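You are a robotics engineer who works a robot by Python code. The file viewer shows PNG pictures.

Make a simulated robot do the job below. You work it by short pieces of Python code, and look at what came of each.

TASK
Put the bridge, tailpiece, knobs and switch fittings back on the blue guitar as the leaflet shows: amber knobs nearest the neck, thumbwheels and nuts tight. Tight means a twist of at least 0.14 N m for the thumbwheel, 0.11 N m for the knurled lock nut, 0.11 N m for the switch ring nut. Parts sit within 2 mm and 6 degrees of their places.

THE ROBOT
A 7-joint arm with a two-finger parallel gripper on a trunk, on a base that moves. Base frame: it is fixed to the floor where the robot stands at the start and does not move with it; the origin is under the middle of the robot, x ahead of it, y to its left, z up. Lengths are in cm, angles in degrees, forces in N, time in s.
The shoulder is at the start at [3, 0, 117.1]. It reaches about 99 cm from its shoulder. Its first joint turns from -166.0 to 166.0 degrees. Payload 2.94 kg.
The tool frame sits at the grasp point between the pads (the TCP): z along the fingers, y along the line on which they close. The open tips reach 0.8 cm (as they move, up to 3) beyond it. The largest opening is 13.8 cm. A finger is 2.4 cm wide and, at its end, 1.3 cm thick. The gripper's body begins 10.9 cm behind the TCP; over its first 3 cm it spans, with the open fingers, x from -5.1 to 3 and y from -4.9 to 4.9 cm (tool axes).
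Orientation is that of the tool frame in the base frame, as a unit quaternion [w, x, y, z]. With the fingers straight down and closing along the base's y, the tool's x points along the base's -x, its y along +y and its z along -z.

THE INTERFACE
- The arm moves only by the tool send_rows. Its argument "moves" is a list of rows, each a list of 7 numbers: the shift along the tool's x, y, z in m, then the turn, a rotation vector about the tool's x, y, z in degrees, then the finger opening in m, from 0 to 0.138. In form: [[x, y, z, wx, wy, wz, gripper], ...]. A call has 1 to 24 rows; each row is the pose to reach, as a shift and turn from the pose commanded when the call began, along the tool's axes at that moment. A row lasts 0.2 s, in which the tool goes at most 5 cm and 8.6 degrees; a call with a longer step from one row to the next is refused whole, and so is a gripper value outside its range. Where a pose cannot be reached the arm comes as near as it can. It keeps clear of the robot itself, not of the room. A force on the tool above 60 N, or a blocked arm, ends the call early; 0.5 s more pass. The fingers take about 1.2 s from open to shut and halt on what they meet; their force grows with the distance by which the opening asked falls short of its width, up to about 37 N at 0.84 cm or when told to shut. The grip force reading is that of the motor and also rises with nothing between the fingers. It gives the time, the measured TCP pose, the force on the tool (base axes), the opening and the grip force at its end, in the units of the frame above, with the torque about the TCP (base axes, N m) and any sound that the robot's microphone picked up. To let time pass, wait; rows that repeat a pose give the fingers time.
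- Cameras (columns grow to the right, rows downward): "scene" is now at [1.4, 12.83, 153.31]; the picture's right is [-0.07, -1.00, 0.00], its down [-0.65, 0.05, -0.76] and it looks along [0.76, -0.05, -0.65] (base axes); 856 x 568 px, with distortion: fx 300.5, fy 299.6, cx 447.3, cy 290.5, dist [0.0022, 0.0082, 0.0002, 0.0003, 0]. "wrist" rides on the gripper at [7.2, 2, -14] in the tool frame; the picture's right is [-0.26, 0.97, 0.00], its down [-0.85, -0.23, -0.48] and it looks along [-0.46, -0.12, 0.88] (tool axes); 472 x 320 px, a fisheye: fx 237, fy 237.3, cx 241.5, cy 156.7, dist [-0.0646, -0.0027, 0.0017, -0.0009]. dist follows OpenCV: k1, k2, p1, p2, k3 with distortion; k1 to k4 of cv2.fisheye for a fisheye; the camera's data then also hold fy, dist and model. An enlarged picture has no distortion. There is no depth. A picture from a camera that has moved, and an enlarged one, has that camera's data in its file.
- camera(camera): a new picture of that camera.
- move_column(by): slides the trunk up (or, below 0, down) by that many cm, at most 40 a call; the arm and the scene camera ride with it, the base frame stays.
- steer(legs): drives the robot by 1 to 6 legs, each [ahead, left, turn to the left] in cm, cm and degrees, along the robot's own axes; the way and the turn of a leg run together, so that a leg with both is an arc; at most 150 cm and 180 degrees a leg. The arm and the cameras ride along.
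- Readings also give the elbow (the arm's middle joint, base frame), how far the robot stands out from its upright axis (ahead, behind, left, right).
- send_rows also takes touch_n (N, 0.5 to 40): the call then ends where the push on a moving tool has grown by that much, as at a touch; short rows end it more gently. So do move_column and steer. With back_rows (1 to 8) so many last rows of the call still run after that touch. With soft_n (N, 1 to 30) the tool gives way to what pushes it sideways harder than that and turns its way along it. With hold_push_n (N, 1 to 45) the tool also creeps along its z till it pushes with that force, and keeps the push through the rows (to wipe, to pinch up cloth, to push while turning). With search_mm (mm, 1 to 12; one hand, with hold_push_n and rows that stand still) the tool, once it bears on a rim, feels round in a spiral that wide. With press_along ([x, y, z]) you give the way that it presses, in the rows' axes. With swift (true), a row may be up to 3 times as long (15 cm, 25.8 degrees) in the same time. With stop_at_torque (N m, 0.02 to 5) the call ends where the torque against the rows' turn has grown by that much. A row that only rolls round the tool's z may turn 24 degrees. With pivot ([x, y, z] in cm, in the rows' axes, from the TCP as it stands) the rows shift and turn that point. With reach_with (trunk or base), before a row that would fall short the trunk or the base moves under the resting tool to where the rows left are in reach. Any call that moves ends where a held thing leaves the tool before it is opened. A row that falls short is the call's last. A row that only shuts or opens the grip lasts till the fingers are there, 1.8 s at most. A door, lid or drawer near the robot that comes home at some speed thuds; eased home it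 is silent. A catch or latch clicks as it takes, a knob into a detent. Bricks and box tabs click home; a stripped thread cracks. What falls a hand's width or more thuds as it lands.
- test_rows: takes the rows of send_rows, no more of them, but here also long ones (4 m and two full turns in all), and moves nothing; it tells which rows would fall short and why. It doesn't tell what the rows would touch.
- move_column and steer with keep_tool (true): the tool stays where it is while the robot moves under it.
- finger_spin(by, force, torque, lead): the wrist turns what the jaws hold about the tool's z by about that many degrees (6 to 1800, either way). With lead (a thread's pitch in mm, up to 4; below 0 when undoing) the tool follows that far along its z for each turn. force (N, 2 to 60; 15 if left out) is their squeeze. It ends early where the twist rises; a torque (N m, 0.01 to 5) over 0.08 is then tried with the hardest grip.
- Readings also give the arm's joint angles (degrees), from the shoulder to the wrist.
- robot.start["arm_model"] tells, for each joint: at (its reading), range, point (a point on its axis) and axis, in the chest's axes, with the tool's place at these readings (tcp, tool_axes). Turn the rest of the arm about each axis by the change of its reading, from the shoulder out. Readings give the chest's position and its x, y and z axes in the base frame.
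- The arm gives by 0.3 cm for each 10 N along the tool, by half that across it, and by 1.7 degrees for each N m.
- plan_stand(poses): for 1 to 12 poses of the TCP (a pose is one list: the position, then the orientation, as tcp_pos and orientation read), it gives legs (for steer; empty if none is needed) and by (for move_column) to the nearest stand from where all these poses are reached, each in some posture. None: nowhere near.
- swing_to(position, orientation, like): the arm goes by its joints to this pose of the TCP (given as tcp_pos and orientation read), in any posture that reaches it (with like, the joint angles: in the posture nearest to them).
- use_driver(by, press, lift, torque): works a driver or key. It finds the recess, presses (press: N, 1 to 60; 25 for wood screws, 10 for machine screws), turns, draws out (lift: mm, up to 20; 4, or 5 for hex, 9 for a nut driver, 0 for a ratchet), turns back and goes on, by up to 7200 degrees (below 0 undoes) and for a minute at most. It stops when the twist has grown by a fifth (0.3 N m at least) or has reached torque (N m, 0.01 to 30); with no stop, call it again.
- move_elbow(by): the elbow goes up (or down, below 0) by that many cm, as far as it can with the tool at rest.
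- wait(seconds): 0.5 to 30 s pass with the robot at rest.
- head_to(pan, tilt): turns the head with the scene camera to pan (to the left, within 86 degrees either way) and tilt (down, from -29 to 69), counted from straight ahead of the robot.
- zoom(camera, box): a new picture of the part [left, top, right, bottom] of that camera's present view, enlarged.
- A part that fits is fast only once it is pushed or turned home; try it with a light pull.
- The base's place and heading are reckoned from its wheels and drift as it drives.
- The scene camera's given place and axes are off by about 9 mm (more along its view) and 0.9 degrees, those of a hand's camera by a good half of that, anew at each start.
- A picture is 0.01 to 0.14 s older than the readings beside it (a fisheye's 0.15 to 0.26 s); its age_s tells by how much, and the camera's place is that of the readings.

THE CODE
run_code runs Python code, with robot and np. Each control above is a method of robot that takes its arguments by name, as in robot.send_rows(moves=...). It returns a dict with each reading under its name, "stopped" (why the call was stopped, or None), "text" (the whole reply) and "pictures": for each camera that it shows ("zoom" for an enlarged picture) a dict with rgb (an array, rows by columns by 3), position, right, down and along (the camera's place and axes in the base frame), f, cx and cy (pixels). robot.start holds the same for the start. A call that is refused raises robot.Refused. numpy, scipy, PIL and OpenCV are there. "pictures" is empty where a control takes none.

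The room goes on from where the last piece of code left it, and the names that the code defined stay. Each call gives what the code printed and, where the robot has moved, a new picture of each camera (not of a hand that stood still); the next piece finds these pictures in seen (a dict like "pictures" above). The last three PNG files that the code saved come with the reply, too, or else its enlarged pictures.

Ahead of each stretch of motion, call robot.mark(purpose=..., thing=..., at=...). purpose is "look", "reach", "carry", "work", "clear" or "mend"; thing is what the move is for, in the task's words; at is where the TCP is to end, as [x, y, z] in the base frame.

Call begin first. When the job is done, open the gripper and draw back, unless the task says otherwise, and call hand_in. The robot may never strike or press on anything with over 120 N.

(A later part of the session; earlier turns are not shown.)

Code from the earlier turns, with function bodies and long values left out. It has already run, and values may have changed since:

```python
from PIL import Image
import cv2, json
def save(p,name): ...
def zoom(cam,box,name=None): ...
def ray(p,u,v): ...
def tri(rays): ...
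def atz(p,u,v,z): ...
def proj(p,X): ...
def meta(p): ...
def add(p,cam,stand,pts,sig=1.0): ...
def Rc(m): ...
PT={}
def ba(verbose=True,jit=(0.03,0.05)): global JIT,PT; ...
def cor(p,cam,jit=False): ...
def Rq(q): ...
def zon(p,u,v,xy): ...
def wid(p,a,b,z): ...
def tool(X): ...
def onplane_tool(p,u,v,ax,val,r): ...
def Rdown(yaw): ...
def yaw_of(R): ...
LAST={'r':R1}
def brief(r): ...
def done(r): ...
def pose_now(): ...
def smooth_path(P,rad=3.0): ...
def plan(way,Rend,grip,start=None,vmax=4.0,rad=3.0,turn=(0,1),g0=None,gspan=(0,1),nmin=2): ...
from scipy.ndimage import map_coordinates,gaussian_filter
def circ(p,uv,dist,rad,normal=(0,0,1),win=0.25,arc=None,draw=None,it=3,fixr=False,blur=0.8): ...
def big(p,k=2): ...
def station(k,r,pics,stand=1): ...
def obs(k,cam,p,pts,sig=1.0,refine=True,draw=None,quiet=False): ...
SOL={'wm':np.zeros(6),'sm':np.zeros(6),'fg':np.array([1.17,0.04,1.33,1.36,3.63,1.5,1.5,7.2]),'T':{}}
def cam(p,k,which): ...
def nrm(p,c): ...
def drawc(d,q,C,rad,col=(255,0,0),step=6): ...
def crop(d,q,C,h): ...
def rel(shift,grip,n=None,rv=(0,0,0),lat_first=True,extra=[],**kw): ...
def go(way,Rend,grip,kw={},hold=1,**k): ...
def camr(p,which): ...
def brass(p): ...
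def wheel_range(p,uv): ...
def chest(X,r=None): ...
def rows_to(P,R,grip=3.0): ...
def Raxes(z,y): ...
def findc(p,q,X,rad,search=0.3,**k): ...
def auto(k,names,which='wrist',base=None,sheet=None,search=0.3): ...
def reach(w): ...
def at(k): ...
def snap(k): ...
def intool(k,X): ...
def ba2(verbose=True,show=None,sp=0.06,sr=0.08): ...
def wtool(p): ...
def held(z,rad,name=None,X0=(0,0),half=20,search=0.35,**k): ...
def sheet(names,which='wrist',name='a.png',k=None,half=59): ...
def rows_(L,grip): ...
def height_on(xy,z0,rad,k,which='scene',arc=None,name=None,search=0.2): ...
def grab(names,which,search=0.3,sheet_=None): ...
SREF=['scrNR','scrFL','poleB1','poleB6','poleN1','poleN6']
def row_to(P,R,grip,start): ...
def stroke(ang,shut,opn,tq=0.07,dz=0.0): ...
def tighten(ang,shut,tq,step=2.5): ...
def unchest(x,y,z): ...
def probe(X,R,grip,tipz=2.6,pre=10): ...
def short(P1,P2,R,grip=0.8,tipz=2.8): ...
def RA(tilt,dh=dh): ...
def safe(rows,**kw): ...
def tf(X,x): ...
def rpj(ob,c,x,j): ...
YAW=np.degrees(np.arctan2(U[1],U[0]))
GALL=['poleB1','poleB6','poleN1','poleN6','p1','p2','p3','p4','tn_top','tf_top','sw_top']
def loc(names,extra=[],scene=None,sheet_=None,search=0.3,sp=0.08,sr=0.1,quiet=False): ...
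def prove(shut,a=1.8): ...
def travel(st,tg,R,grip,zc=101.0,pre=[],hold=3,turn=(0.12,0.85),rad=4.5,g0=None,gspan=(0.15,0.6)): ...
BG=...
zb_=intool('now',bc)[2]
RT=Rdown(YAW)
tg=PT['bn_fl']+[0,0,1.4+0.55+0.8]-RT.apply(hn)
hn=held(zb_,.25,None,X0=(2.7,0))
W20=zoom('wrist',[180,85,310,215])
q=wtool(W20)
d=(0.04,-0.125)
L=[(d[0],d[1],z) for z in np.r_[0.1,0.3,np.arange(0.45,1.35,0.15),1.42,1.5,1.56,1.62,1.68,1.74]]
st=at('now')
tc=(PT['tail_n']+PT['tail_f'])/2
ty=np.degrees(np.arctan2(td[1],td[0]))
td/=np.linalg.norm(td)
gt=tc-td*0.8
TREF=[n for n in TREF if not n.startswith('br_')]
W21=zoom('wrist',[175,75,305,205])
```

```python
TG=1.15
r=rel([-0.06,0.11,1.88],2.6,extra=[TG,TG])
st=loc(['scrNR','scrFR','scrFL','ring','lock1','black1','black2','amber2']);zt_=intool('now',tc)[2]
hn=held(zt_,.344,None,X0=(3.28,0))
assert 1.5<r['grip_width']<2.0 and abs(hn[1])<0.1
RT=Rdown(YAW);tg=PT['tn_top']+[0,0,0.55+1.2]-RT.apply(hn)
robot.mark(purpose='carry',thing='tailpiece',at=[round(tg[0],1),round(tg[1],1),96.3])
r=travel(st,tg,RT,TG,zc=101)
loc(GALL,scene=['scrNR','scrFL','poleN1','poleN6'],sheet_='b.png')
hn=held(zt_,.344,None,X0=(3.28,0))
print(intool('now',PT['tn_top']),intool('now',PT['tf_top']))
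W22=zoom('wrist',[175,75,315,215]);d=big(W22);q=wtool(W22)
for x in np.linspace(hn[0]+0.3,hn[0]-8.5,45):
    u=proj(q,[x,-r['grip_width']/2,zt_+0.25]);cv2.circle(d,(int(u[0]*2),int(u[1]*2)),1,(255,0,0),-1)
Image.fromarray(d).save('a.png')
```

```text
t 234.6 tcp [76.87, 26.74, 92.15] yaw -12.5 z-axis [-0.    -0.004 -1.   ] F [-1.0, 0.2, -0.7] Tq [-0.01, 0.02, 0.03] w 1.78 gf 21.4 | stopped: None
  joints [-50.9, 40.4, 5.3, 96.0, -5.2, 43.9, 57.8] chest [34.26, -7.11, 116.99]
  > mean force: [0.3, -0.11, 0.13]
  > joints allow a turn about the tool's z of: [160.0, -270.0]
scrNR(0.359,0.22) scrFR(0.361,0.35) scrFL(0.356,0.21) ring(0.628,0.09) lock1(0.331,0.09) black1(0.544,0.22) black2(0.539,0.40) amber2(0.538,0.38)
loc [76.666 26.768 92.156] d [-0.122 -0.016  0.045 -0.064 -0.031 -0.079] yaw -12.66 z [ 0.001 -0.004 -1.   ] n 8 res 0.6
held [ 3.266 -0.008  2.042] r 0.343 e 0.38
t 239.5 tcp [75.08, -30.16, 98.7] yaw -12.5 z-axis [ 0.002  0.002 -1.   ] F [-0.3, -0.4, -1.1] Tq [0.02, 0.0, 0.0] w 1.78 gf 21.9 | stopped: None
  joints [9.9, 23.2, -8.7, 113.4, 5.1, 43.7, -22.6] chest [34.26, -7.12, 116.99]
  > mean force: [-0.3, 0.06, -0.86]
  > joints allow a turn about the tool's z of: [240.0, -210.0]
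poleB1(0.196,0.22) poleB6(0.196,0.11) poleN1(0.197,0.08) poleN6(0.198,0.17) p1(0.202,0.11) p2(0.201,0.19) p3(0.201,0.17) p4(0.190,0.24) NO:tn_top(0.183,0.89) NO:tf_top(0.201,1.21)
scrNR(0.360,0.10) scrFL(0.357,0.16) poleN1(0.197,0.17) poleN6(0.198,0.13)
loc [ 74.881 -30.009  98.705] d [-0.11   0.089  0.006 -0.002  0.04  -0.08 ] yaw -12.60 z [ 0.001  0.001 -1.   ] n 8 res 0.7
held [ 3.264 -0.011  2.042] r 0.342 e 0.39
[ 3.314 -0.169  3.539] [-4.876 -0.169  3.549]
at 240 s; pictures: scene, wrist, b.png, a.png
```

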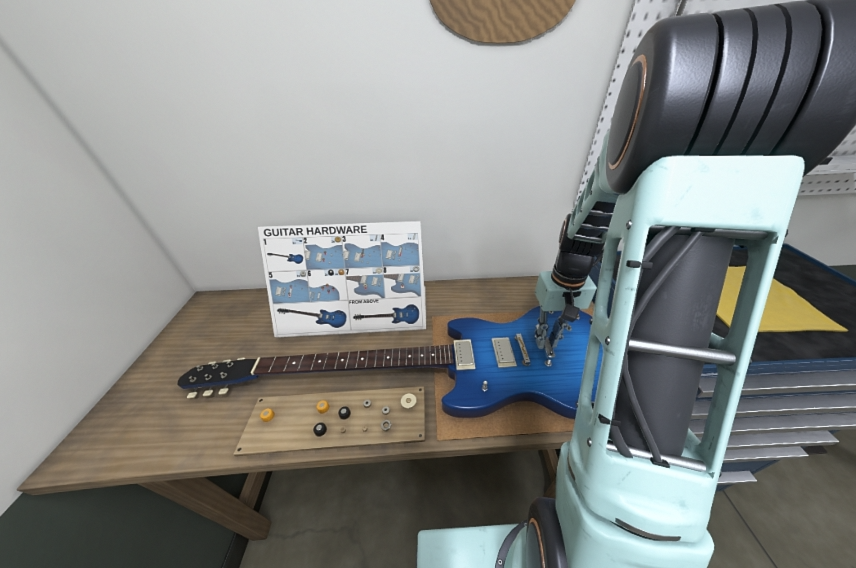

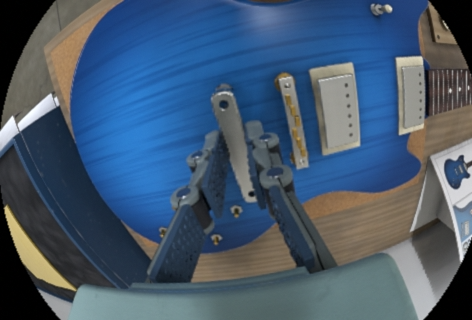

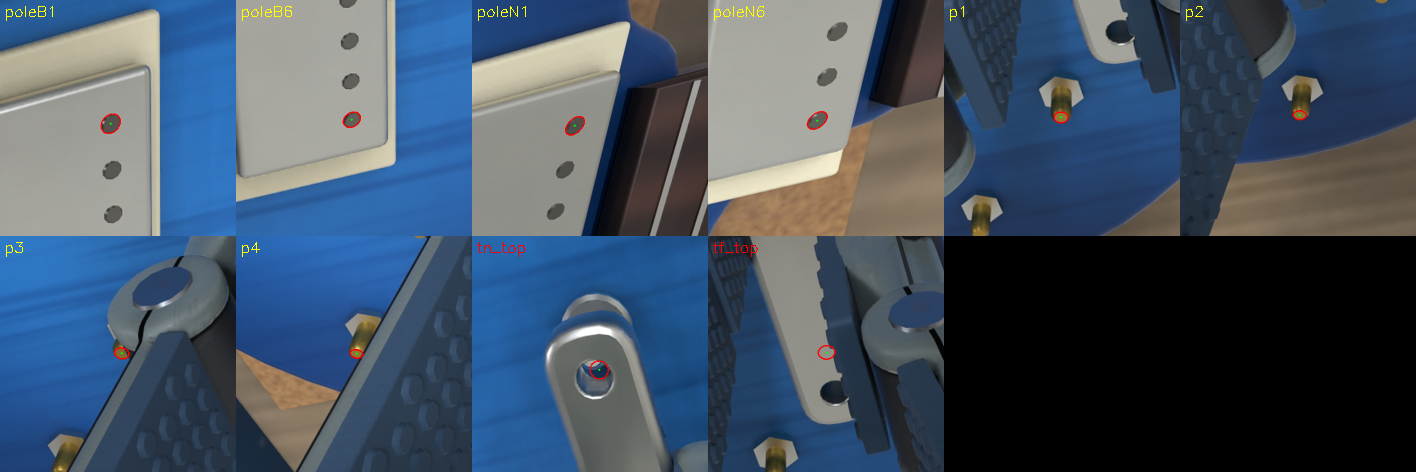

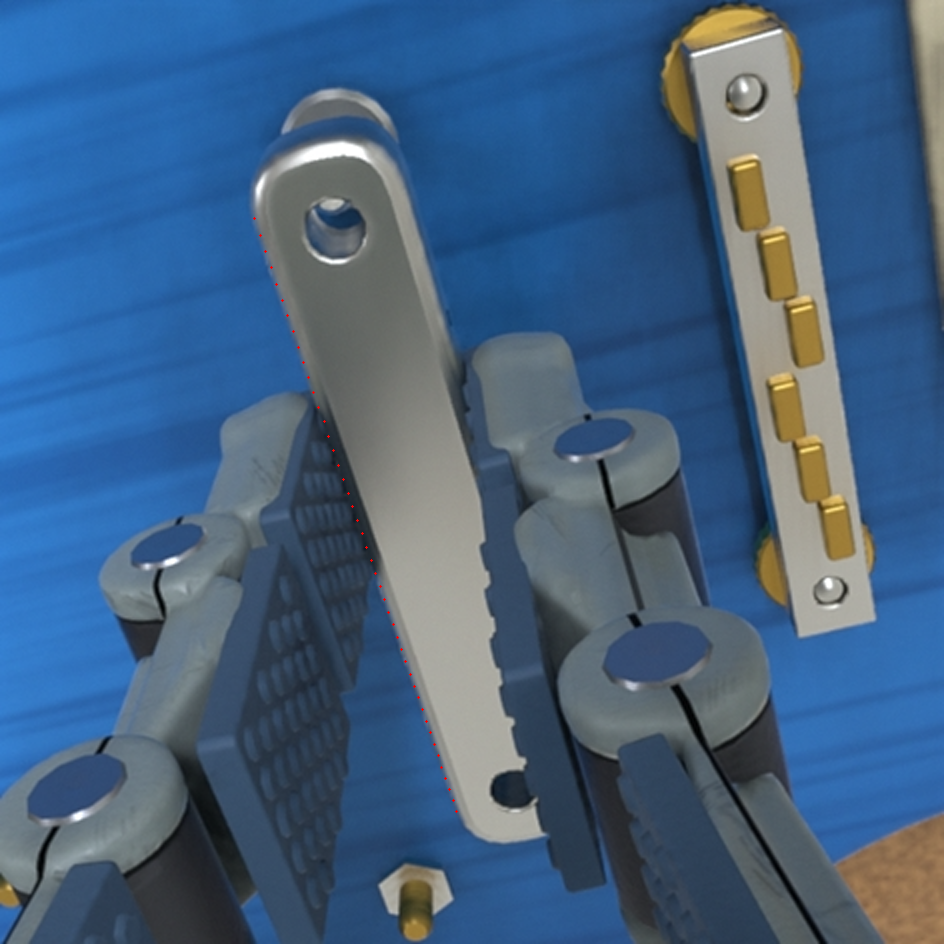

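```python
d=(0.045,-0.155)
L=[(d[0],d[1],z) for z in np.r_[0.0,0.1,0.25,0.4,0.55,0.75,1.0,1.3,1.6,1.9,2.1,2.25,2.33,2.4,2.46,2.52,2.58,2.64]]
r=safe(rows_(L,TG),touch_n=4)
st=loc(['poleB1','poleB6','poleN1','poleN6','p1','p2'],scene=['scrNR','scrFL','poleN1','poleN6'])
hn2=held(zt_,.344,'a.png',X0=(3.28,0));print('tail top z',at('now')[0][2]-zt_)
S22=zoom('scene',[505,322,580,372],'c.png')
```

```text
t 243.4 tcp [75.04, -30.23, 96.41] yaw -12.5 z-axis [ 0.002  0.002 -1.   ] F [0.1, -0.4, 0.5] Tq [0.02, 0.0, 0.01] w 1.78 gf 22.1 | stopped: stopped in row 17: the force on the tool changed by as much as was asked; the commanded pose now lies on the row's line, as far along as the tool got
  joints [10.5, 25.8, -8.3, 114.2, 5.8, 40.3, -23.3] chest [34.25, -7.11, 116.99]
  > joints allow a turn about the tool's z of: [240.0, -210.0]
  > stopped in row 17: the force on the tool changed by as much as was asked; the commanded pose now lies on the row's line, as far along as the tool got
poleB1(0.197,0.24) poleB6(0.196,0.12) poleN1(0.199,0.13) poleN6(0.199,0.20) p1(0.201,0.21) p2(0.202,0.19)
scrNR(0.360,0.18) scrFL(0.357,0.18) poleN1(0.197,0.18) poleN6(0.197,0.17)
loc [ 74.835 -30.163  96.316] d [-0.139  0.008 -0.035 -0.056 -0.001 -0.089] yaw -12.63 z [ 0.002  0.001 -1.   ] n 6 res 0.9
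held [ 3.285 -0.008  2.042] r 0.310 e 0.80
tail top z 94.2744213697431
at 243 s; pictures: scene, wrist, a.png, c.png
```

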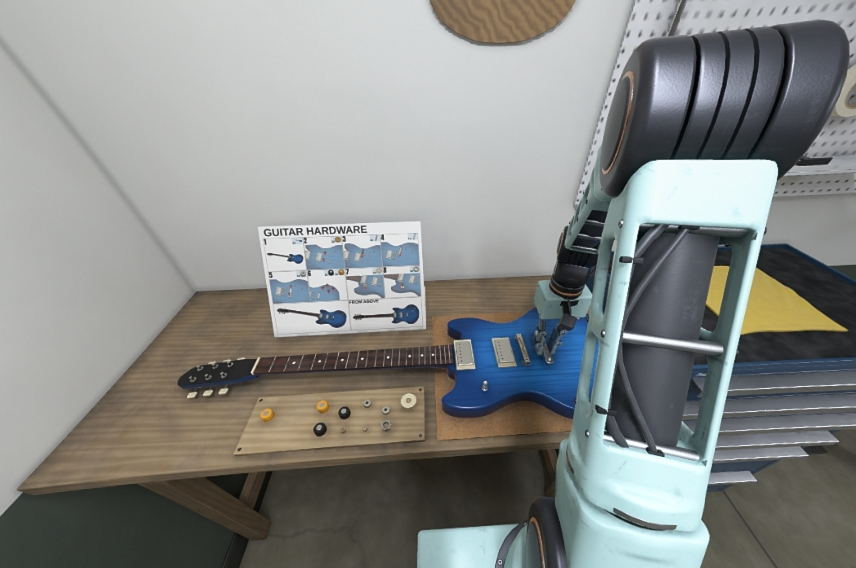

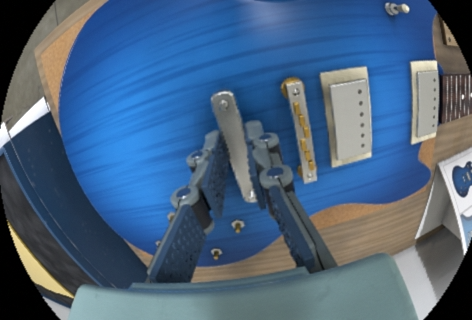

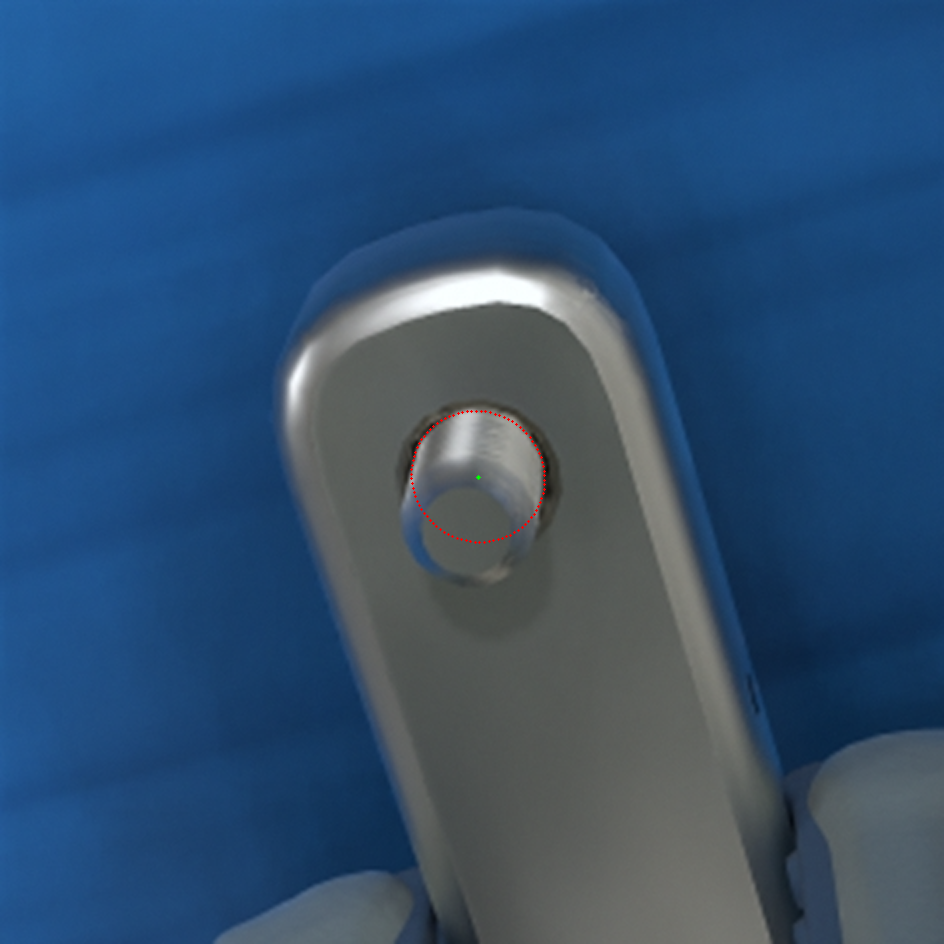

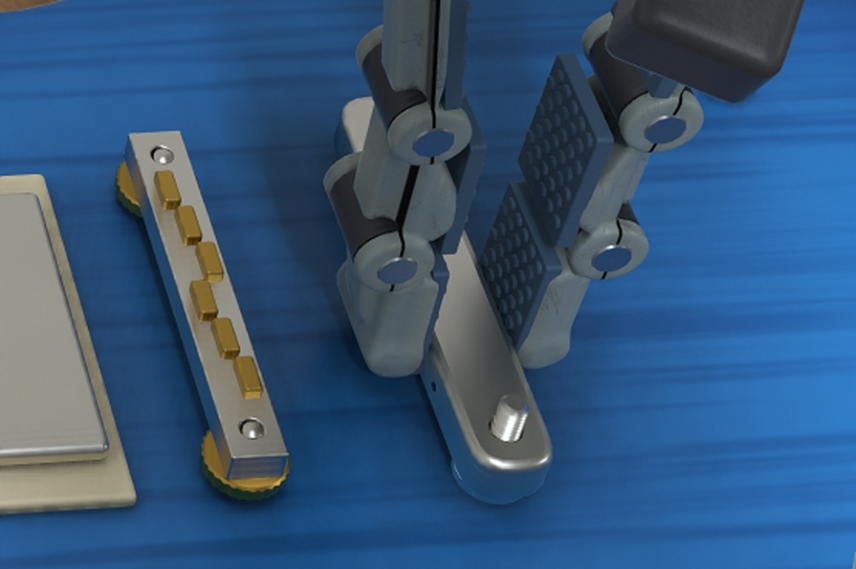

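```python
robot.mark(purpose='clear',thing='tailpiece',at=LAST['r']['tcp_pos'])
r=done(robot.send_rows(moves=rows_([(0,0,0)],2.6)))
def fetch(name,thing,st,z,opn,shut,yaw=None,zc=100.3,g0=None):
    tg=np.array([PT[name][0],PT[name][1],z]);robot.mark(purpose='reach',thing=thing,at=tg.round(1).tolist())
    r=travel(st,tg,Rdown(YAW if yaw is None else yaw),opn,zc=zc,hold=2,g0=g0)
    assert not r['stopped'] and np.linalg.norm(r['wrist_force'])<4 and np.linalg.norm(np.array(r['tcp_pos'])-tg)<0.55,(r['tcp_pos'],tg)
    return done(robot.send_rows(moves=rows_([(0,0,0)]*3,shut)))
NG=1.32
r=fetch('lock1','knurled lock nut',st,92.03,2.6,NG)
TREF=[n for n in TREF if not n.startswith('tail_') and n!='lock1']
st=loc(TREF);c=intool('now',PT['lock1']);print(c)
h=held(c[2],.335,'a.png')
```

```text
t 244.1 tcp [75.04, -30.23, 96.41] yaw -12.5 z-axis [ 0.002  0.002 -1.   ] F [0.7, -0.6, 0.6] Tq [0.01, 0.01, 0.0] w 2.65 gf 0.1 | stopped: None
  joints [10.5, 25.8, -8.3, 114.2, 5.7, 40.3, -23.3] chest [34.26, -7.11, 116.99]
  > mean force: [-0.02, 0.07, 0.11]
  > joints allow a turn about the tool's z of: [240.0, -210.0]
t 247.7 tcp [72.87, 9.21, 92.21] yaw -12.5 z-axis [ 0.002  0.002 -1.   ] F [0.2, 0.6, 0.6] Tq [-0.03, 0.0, 0.0] w 2.65 gf 0.1 | stopped: None
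  joints [-34.3, 26.1, 5.3, 123.9, -4.7, 30.0, 42.1] chest [34.25, -7.12, 116.99]
  > mean force: [0.34, -0.06, 0.08]
  > joints allow a turn about the tool's z of: [190.0, -270.0]
t 248.7 tcp [72.87, 9.21, 92.22] yaw -12.5 z-axis [ 0.002  0.002 -1.   ] F [-0.2, -0.4, -0.5] Tq [0.02, 0.05, -0.02] w 1.53 gf 5.7 | stopped: None
  joints [-34.3, 26.1, 5.3, 123.9, -4.6, 30.0, 42.1] chest [34.25, -7.11, 116.99]
  > mean force: [0.04, 0.02, -0.17]
  > joints allow a turn about the tool's z of: [190.0, -270.0]
scrNR(0.357,0.24) NO:scrFR(0.357,0.96) ring(0.630,0.15) plate(0.629,0.12) lock2(0.332,0.12) black1(0.544,0.25) black2(0.545,0.25) amber1(0.546,0.12)
loc [72.751  9.172 92.154] d [-0.101 -0.033 -0.001 -0.008  0.001 -0.027] yaw -12.61 z [ 0.002  0.001 -1.   ] n 7 res 0.5
[-0.084  0.035  2.319]
held [-0.087  0.002  2.319] r 0.334 e 0.13
at 249 s; pictures: scene, wrist, a.png
```

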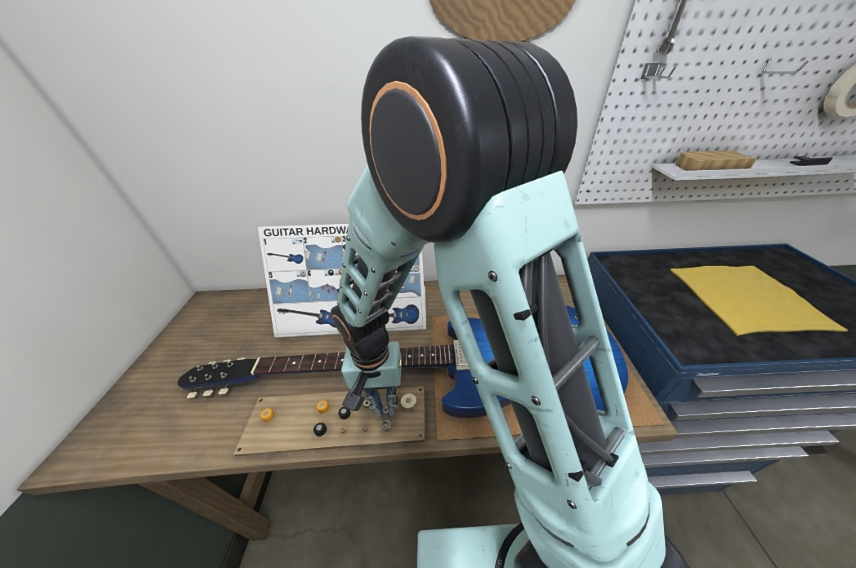

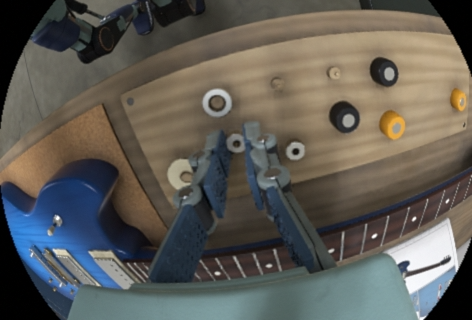

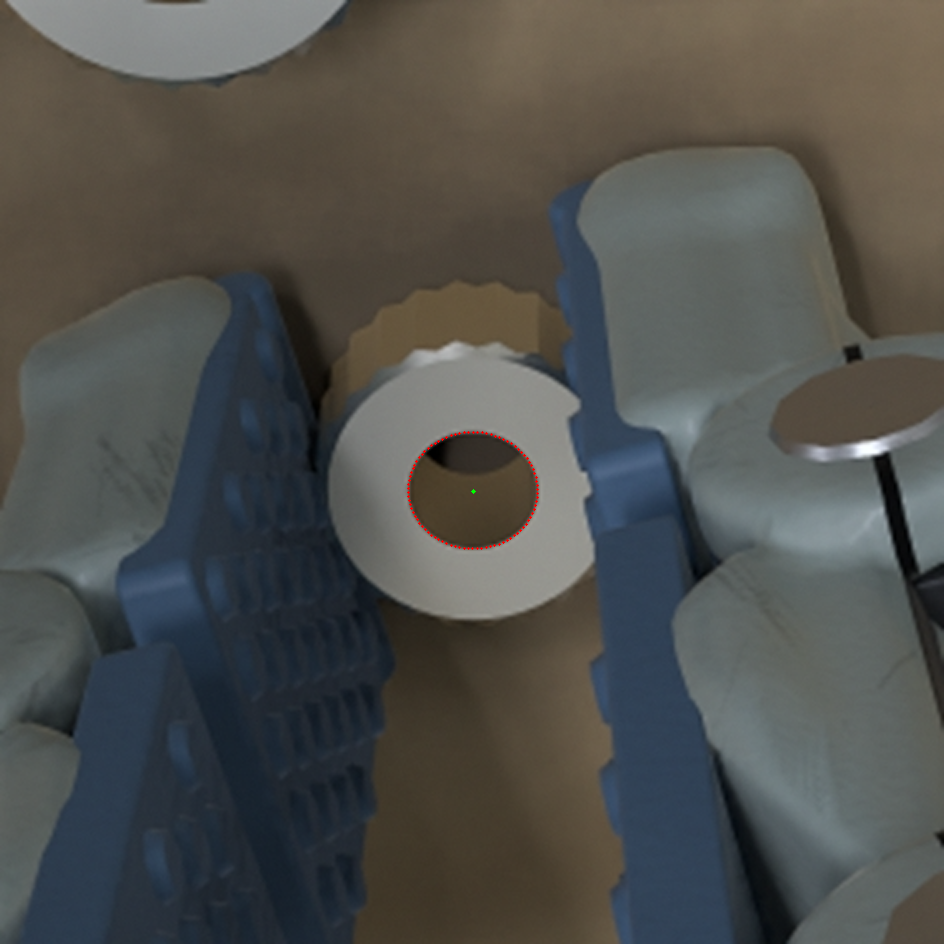

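```python
PT['brG_n']=np.array([*PT['bn_fl'][:2],94.2])
GALL2=['poleB1','poleB6','poleN1','poleN6','p1','p2','p3','p4','sw_top']
def to_stud(stud,h,st,yaw=None):
    RT=Rdown(YAW if yaw is None else yaw);tg=PT[stud]+[0,0,0.6+0.9]-RT.apply(h)
    robot.mark(purpose='carry',thing='knurled lock nut',at=[round(tg[0],1),round(tg[1],1),97.8])
    r=travel(st,tg,RT,NG,zc=101.3);assert not r['stopped']
    loc(GALL2+(['tf_top'] if stud=='tn_top' else []),scene=['scrNR','scrFL','poleN1','poleN6'])
    h2=held(h[2],.335,None,X0=h[:2]);c=intool('now',PT[stud]);d=c-h2;print(c,d)
    assert np.abs(d[:2]).max()<0.4 and np.abs(h2-h).max()<0.05 and SOL['T']['now']['n']>=4
    gap=d[2]-0.9
    L=[(d[0],d[1],z) for z in np.r_[max(0,gap-0.35),max(0,gap-0.2),np.arange(gap-0.1,gap+0.86,0.08)]]
    r=safe(rows_(L,NG),touch_n=2.5)
    loc(GALL2,scene=['scrNR','scrFL','poleN1','poleN6']);print('stud in tool',intool('now',PT[stud]),'nut bottom above tailpiece',at('now')[0][2]-h[2]-0.9-94.275)
    held(h[2],.335,'a.png',X0=h[:2]);return r
r=to_stud('tn_top',h,st)
S23=zoom('scene',[520,335,580,375],'c.png')
```

```text
t 252.4 tcp [71.9, -29.52, 98.87] yaw -12.5 z-axis [-0.004  0.    -1.   ] F [-0.8, 0.5, -0.1] Tq [-0.02, -0.01, 0.0] w 1.53 gf 5.0 | stopped: None
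  joints [9.6, 19.4, -10.5, 119.2, 5.2, 41.9, -24.4] chest [34.26, -7.12, 116.99]
  > mean force: [-0.18, -0.17, -0.21]
  > joints allow a turn about the tool's z of: [250.0, -210.0]
poleB1(0.194,0.11) poleB6(0.194,0.19) poleN1(0.196,0.17) poleN6(0.196,0.17) p1(0.200,0.09) p2(0.202,0.16) NO:p3(0.201,0.61) p4(0.202,0.36) sw_top(0.198,0.11) tf_top(0.209,0.55)
  drop tf_top 32.4
  drop p4 18.5
scrNR(0.360,0.19) scrFL(0.357,0.15) poleN1(0.197,0.13) poleN6(0.197,0.17)
loc [ 71.638 -29.403  98.866] d [-0.214  0.034  0.077  0.032 -0.05  -0.023] yaw -12.57 z [-0.003  0.001 -1.   ] n 7 res 0.8
held [-0.087  0.003  2.319] r 0.335 e 0.13
[-0.    -0.05   3.703] [ 0.087 -0.052  1.384]
t 255.6 tcp [71.59, -29.5, 98.05] yaw -12.5 z-axis [-0.002 -0.002 -1.   ] F [0.8, 0.7, 0.0] Tq [0.02, 0.03, 0.01] w 1.53 gf 5.0 | stopped: stopped in row 13: the force on the tool changed by as much as was asked; the commanded pose now lies on the row's line, as far along as the tool got
  joints [9.8, 20.3, -10.3, 119.7, 5.5, 40.5, -24.7] chest [34.26, -7.11, 116.99]
  > joints allow a turn about the tool's z of: [250.0, -210.0]
  > stopped in row 13: the force on the tool changed by as much as was asked; the commanded pose now lies on the row's line, as far along as the tool got
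poleB1(0.197,0.12) poleB6(0.196,0.10) poleN1(0.200,0.16) poleN6(0.200,0.24) p1(0.204,0.18) p2(0.204,0.18) NO:p3(0.185,0.68) NO:p4(0.152,0.42) sw_top(0.202,0.10)
scrNR(0.360,0.10) scrFL(0.357,0.16) poleN1(0.197,0.17) poleN6(0.197,0.09)
loc [ 71.538 -29.415  97.943] d [-0.147  0.05  -0.079  0.053  0.005  0.013] yaw -12.57 z [-0.002  0.001 -1.   ] n 7 res 0.8
stud in tool [-0.088 -0.015  2.78 ] nut bottom above tailpiece 0.4495298290708405
held [-0.056  0.007  2.319] r 0.333 e 0.13
at 256 s; pictures: scene, wrist, a.png, c.png
```

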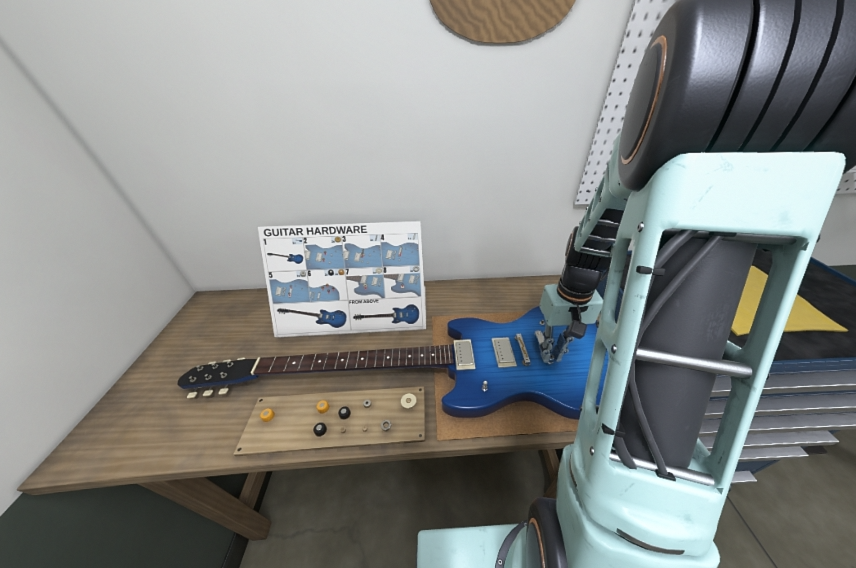

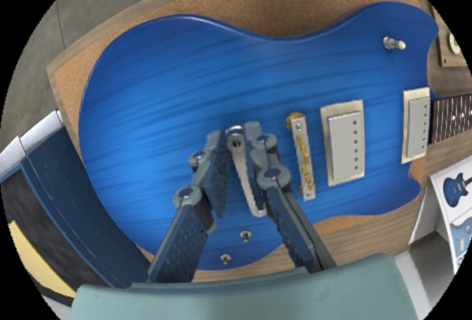

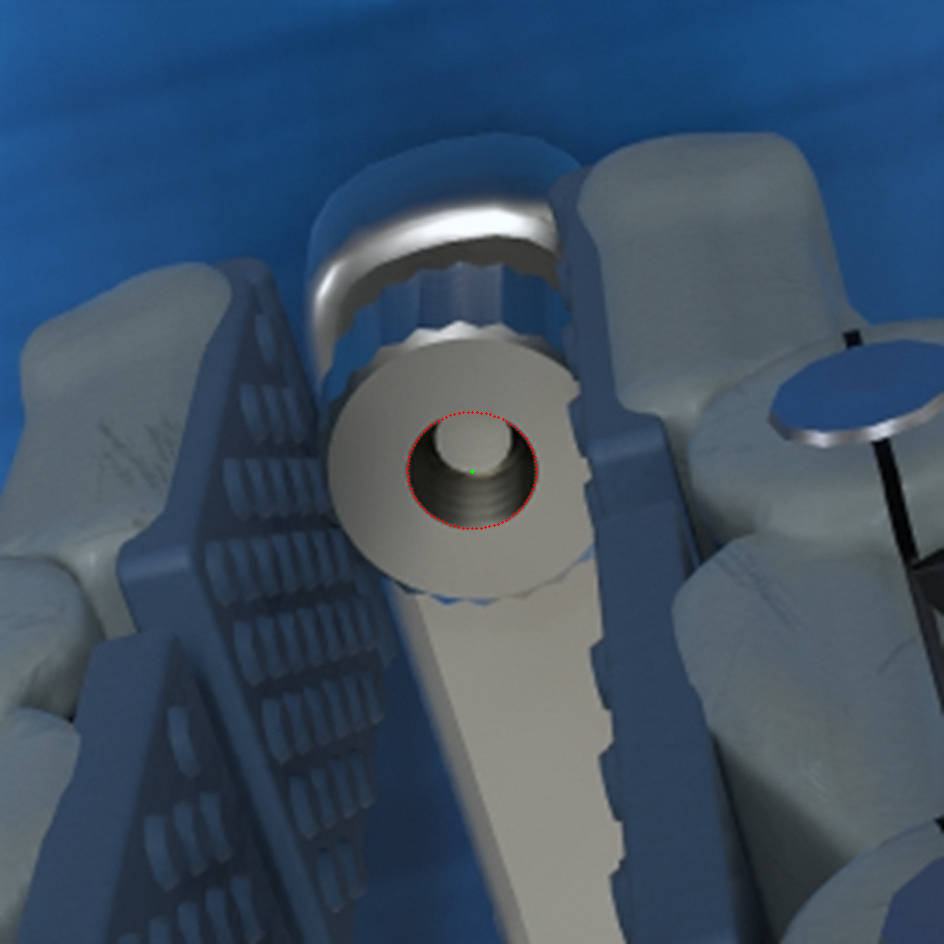

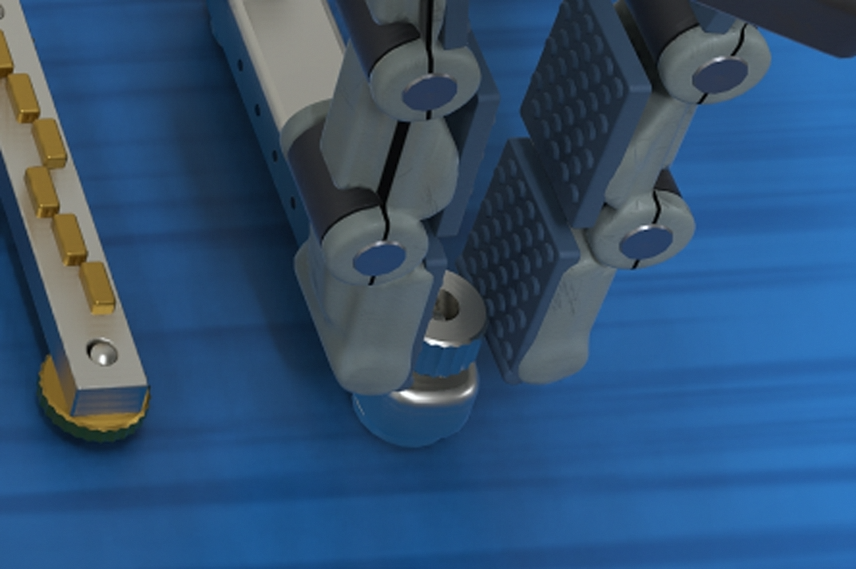

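```python
def spin_nut(stud):
    c=intool('now',PT[stud]);robot.mark(purpose='work',thing='knurled lock nut',at=[round(PT[stud][0],1),round(PT[stud][1],1),97.5])
    done(robot.send_rows(moves=rows_([(0,0,0),(c[0],c[1],0.05)],2.2)))
    r=done(robot.finger_spin(by=1700,force=10,torque=0.07,lead=1.0))
    loc(GALL2,scene=['scrNR','scrFL','poleN1','poleN6']);print(intool('now',PT[stud]))
    height_on(PT[stud],95.2,.75,'now','wrist',name='a.png');return r
r=spin_nut('tn_top')
S23=zoom('scene',[520,335,580,375],'c.png')
```

```text
t 256.5 tcp [71.79, -29.54, 97.86] yaw -12.5 z-axis [-0.004  0.    -1.   ] F [-0.1, 0.1, -0.3] Tq [0.02, -0.02, 0.0] w 2.2 gf 0.0 | stopped: None
  joints [9.8, 20.6, -10.3, 119.6, 5.5, 40.4, -24.7] chest [34.26, -7.12, 116.99]
  > joints allow a turn about the tool's z of: [250.0, -210.0]
t 312.2 tcp [71.78, -29.56, 97.46] yaw -131.8 z-axis [ 0.  0. -1.] F [0.9, -0.6, -0.5] Tq [0.01, 0.0, -0.04] w 2.32 gf 0.2 | stopped: the twist at the wrist rose to the torque asked for
  joints [-12.5, 24.9, -36.6, 120.0, 22.1, 41.7, 80.1] chest [34.26, -7.12, 116.99]
  > mean force: [-0.01, -0.17, -0.19]
  > fingers rolled: 1432.0
  > strokes: 10
  > stopped: the twist at the wrist rose to the torque asked for
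poleB1(0.195,0.25) p1(0.200,0.12) p2(0.202,0.19) p3(0.199,0.22) p4(0.200,0.20) sw_top(0.200,0.09)
scrNR(0.360,0.18) scrFL(0.357,0.15) poleN1(0.197,0.18) poleN6(0.197,0.17)
loc [ 71.626 -29.412  97.329] d [-0.16   0.117 -0.035 -0.015  0.052  0.07 ] yaw -131.83 z [-0.001  0.    -1.   ] n 6 res 0.8
[-0.032  0.017  2.166]
wrist top z (np.float64(95.177), np.float64(0.013)) r 0.751 e 0.29
at 312 s; pictures: scene, wrist, a.png, c.png
```

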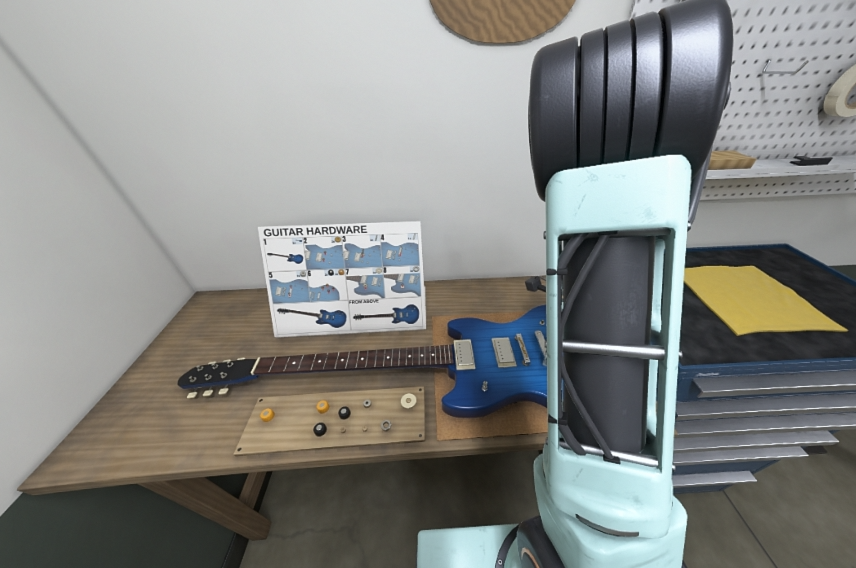

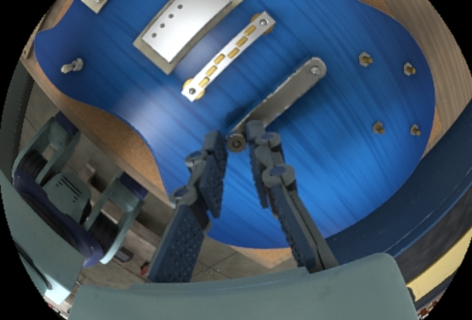

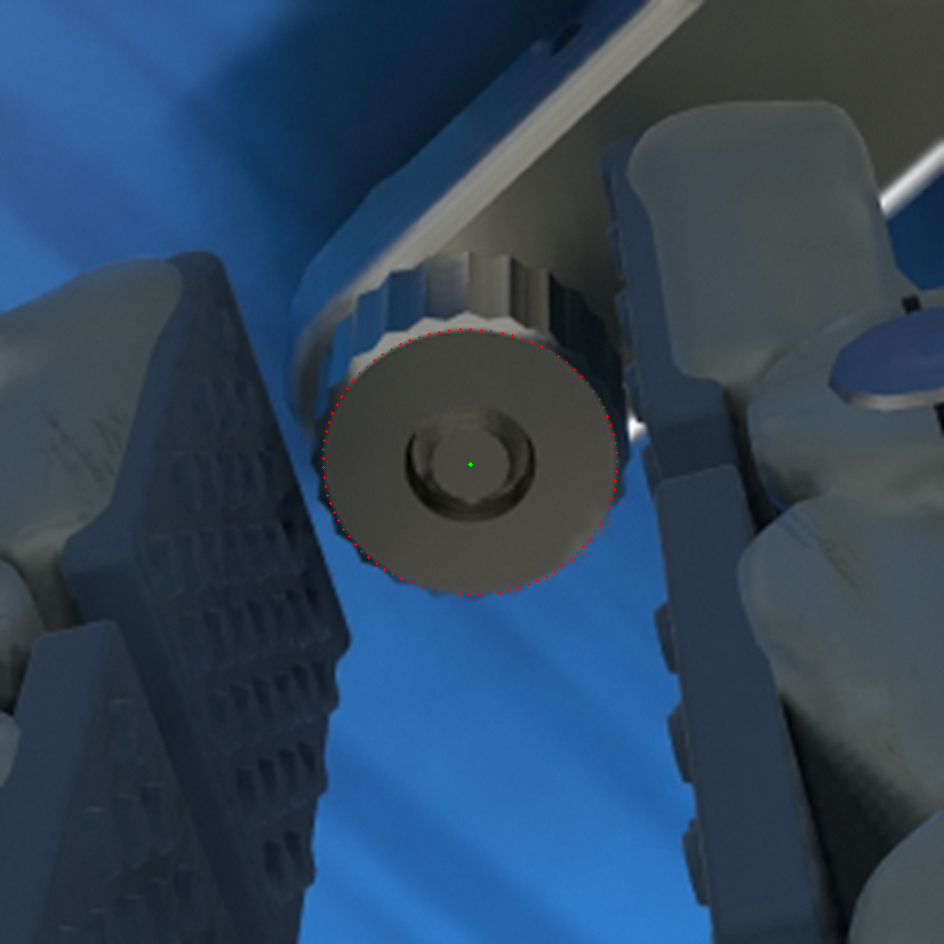

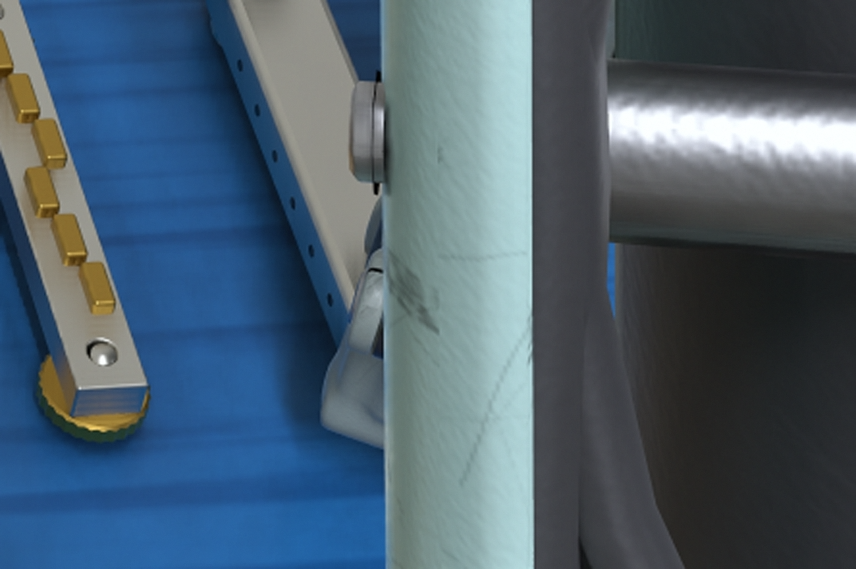

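```python
r=tighten(40,0.7,0.15,step=2.0)
r=prove(0.7)
```

```text
t 314.6 tcp [71.78, -29.56, 97.45] yaw -138.4 z-axis [ 0.  0. -1.] F [1.1, -0.2, 0.6] Tq [0.0, 0.06, -0.02] w 1.54 gf 29.0 | stopped: stopped in row 5: the torque grew by the amount asked; the commanded pose is now the measured one
  joints [-13.7, 25.3, -38.1, 120.0, 23.2, 42.0, 85.7] chest [34.26, -7.11, 116.99]
  > joints allow a turn about the tool's z of: [120.0, -330.0]
  > stopped in row 5: the torque grew by the amount asked; the commanded pose is now the measured one
t 315.5 tcp [71.78, -29.56, 97.45] yaw -139.9 z-axis [ 0.  0. -1.] F [-0.4, -1.0, 0.8] Tq [-0.03, -0.02, 0.14] w 1.54 gf 28.2 | stopped: None
  joints [-13.9, 25.4, -38.4, 120.0, 23.4, 42.1, 87.0] chest [34.26, -7.11, 116.99]
  > mean force: [0.66, 0.31, 0.03]
  > joints allow a turn about the tool's z of: [120.0, -330.0]
at 316 s; pictures: scene, wrist
```

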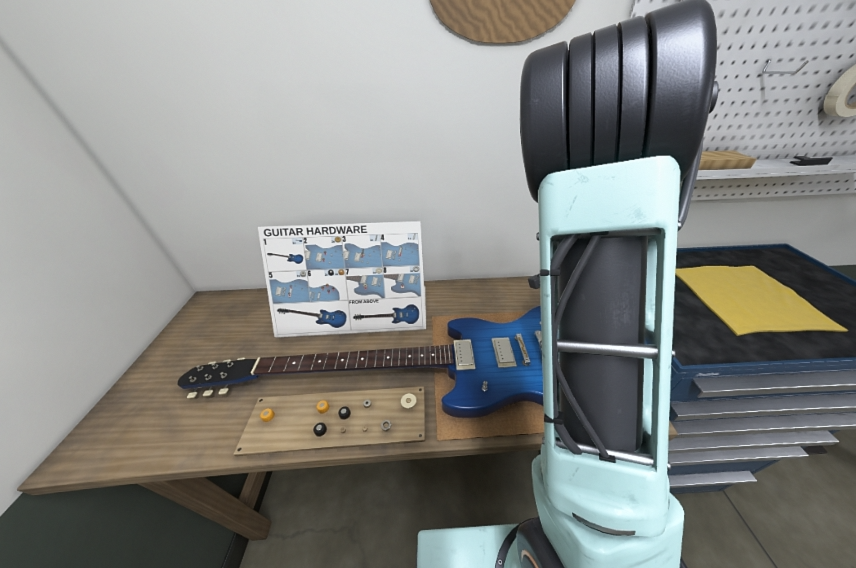

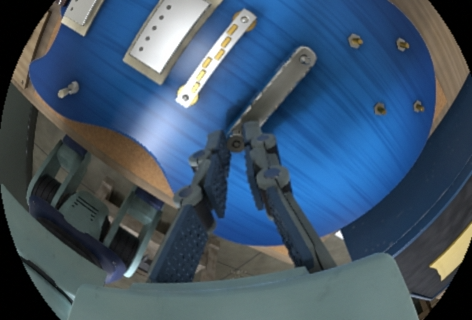

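```python
def more(shut,a=3.0): return done(robot.send_rows(moves=[[0,0,0,0,0,x,shut/100] for x in (a/2,a,a)]))
def travel(st,tg,R,grip,zc=101.0,hold=3,rad=4.5,g0=None,gspan=(0.15,0.6),skip=2):
    way=[[st[0][0],st[0][1],zc],[tg[0],tg[1],zc],tg];rv=(st[1].inv()*R).as_rotvec(degrees=True);A=np.linalg.norm(rv)
    rows=plan(way,None,grip,start=st,rad=rad,vmax=4.8,g0=g0,gspan=gspan,nmin=int(np.ceil(A/8.0))+skip+4);n=len(rows)
    w=np.r_[np.zeros(skip),0.33,0.67,np.ones(n-skip-6),0.67,0.33,0,0];rows[:,3:6]=(np.cumsum(w)/w.sum())[:,None]*rv;rows=rows.tolist()
    assert n<=24,n
    if n+hold<=24: return safe(rows+[rows[-1]]*hold)
    r=safe(rows)
    return r if r['stopped'] else done(robot.send_rows(moves=[[0,0,0,0,0,0,grip/100]]))
r=more(0.7)
assert r['ft_torque'][2]>=0.13
robot.mark(purpose='clear',thing='knurled lock nut',at=r['tcp_pos'])
r=done(robot.send_rows(moves=rows_([(0,0,0)],2.6)))
st=loc(GALL2)
r=fetch('lock2','knurled lock nut',st,92.0,2.6,NG,zc=101)
TREF=[n for n in TREF if n!='lock2']
st=loc(TREF);c=intool('now',PT['lock2']);print(c)
h=held(c[2],.335,'a.png')
```

```text
t 316.2 tcp [71.77, -29.57, 97.45] yaw -142.8 z-axis [-0.003  0.001 -1.   ] F [-0.4, 1.6, 0.3] Tq [0.0, -0.03, 0.11] w 1.54 gf 28.3 | stopped: None
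  joints [-14.4, 25.6, -39.1, 119.9, 23.9, 42.2, 89.4] chest [34.26, -7.11, 116.99]
  > joints allow a turn about the tool's z of: [120.0, -340.0]
Traceback (most recent call last):
  File "code88", line 12, in <module>
    assert r['ft_torque'][2]>=0.13
           ^^^^^^^^^^^^^^^^^^^^^^^
AssertionError
at 316 s; pictures: scene, wrist
```

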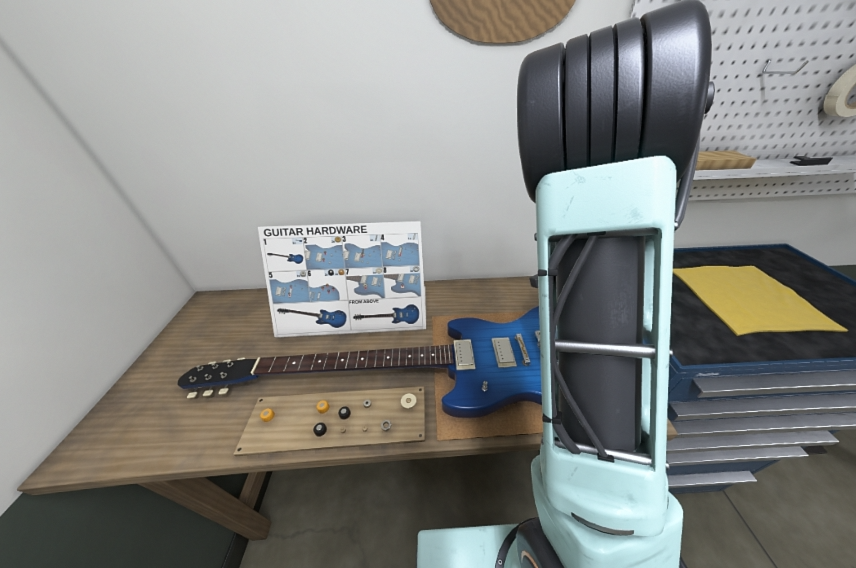

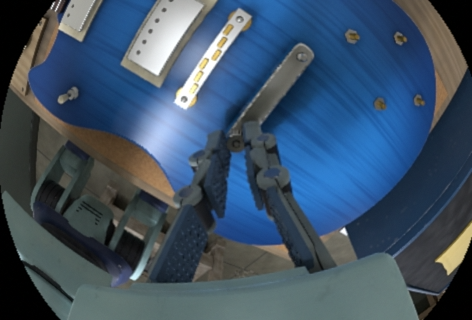

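```python
def creep(shut,goal,nmax=10,step=1.0):
    T=[]
    for i in range(nmax):
        r=robot.send_rows(moves=[[0,0,0,0,0,step,shut/100]]);LAST['r']=r;T.append(r['ft_torque'][2])
        ex=[l for l in r['text'].split('\n') if 'sound' in l or 'heard' in l or 'crack' in l]
        if ex: print(ex);break
        if len(T)>=3 and np.mean(T[-3:])>=goal: break
    print('twist',T);brief(r);return T
Wa=zoom('wrist',[215,122,255,162])
T=creep(0.7,0.155)
Wb=zoom('wrist',[215,122,255,162]);Image.fromarray(np.hstack([Wa['rgb'],Wb['rgb']])).save('a.png')
```

```text
twist [0.16, 0.14, 0.11, 0.12, 0.07, 0.11, 0.08, 0.13, 0.07, 0.06]
t 320.5 tcp [71.77, -29.56, 97.45] yaw -152.8 z-axis [ 0.002  0.    -1.   ] F [-0.7, -0.3, 0.1] Tq [-0.04, 0.02, 0.06] w 1.54 gf 28.4 | stopped: None
  joints [-16.3, 26.2, -41.4, 120.0, 25.7, 42.6, 98.0] chest [34.26, -7.11, 116.99]
  > joints allow a turn about the tool's z of: [110.0, -350.0]
at 320 s; pictures: scene, wrist, a.png
```

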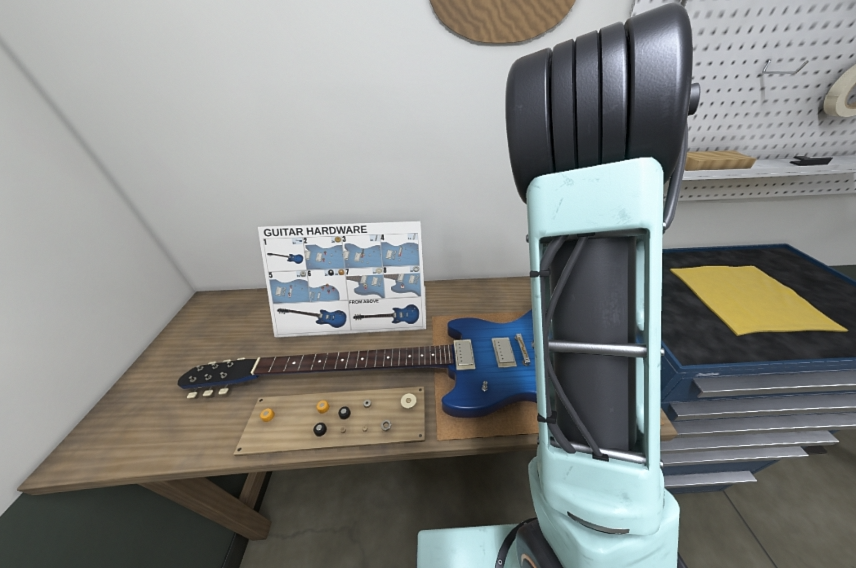

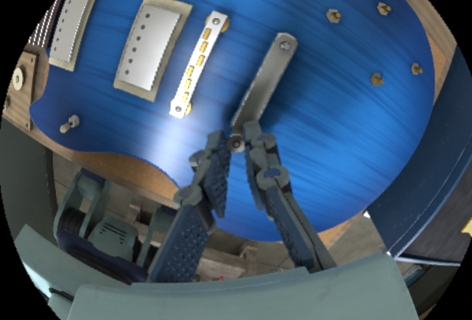

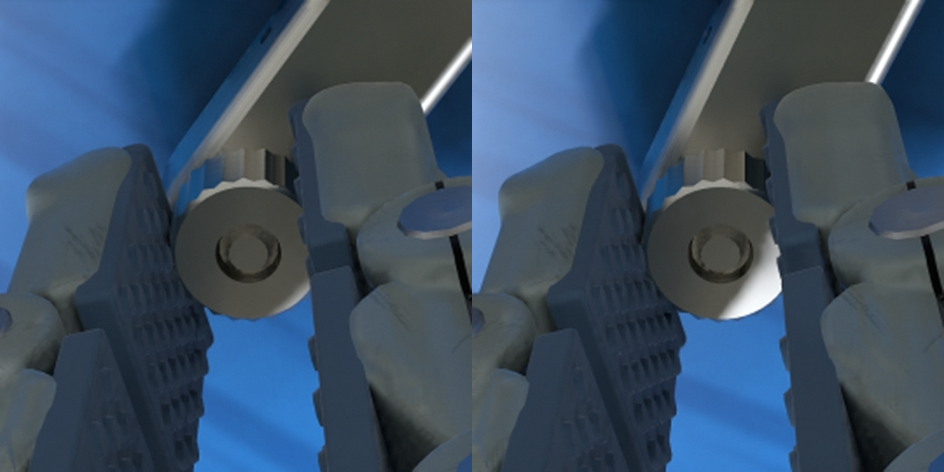

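```python
def unwrap(p,c=(-0.03,0.0),z0=2.15):
    q=wtool(p);th=np.radians(np.linspace(-65,95,1280));out=[]
    for rr,z in [(x,z0) for x in np.linspace(0.66,0.75,30)]+[(0.75+x,z0+x) for x in np.linspace(0,0.04,20)]+[(0.79,z0+x) for x in np.linspace(0.04,1.0,110)]:
        X=np.c_[c[0]+rr*np.cos(th),c[1]+rr*np.sin(th),np.full(len(th),z)];cc=(X-q['position'])@Rc(q)
        u=q['cx']+q['f']*cc[:,0]/cc[:,2]-.4;v=q['cy']+q['f']*cc[:,1]/cc[:,2]-.4
        out.append(np.stack([map_coordinates(p['rgb'][...,k].astype(float),[v,u],order=3) for k in range(3)],-1))
    return np.clip(np.array(out)*1.5,0,255).astype(np.uint8)
Image.fromarray(np.vstack([unwrap(Wa),unwrap(Wb)])).save('a.png')
Image.fromarray(np.hstack([cv2.resize(p['rgb'][130:340,150:340],None,fx=3.5,fy=3.5,interpolation=cv2.INTER_CUBIC) for p in (Wa,Wb)])).save('b.png')
print(LAST['r']['text'])
```

```text
time_s: 320.5
tcp_pos: [71.77, -29.56, 97.45]
orientation: [0.0, 0.972, 0.235, 0.001]
wrist_force: [-0.7, -0.3, 0.1]
ft_torque: [-0.04, 0.02, 0.06]
grip_width: 1.54
grip_force: 28.4
joint angles: [-16.3, 26.2, -41.4, 120.0, 25.7, 42.6, 98.0]
elbow: [55.8, -9.06, 148.22]
joints allow a turn about the tool's z of: [110.0, -350.0]
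trunk travel left (down, up): [-39.1, 6.3]
robot x, y, heading: [34.62, -6.86, -13.7]
stands out: [50.6, 28.3, 28.3, 28.3]
chest position: [34.26, -7.11, 116.99]
chest axes: [[0.9727, -0.2319, 0.0], [0.2319, 0.9727, 0.0], [0.0, 0.0, 1.0]]
head pan, tilt: [-4.1, 40.7]
at 320 s; pictures: a.png, b.png
```

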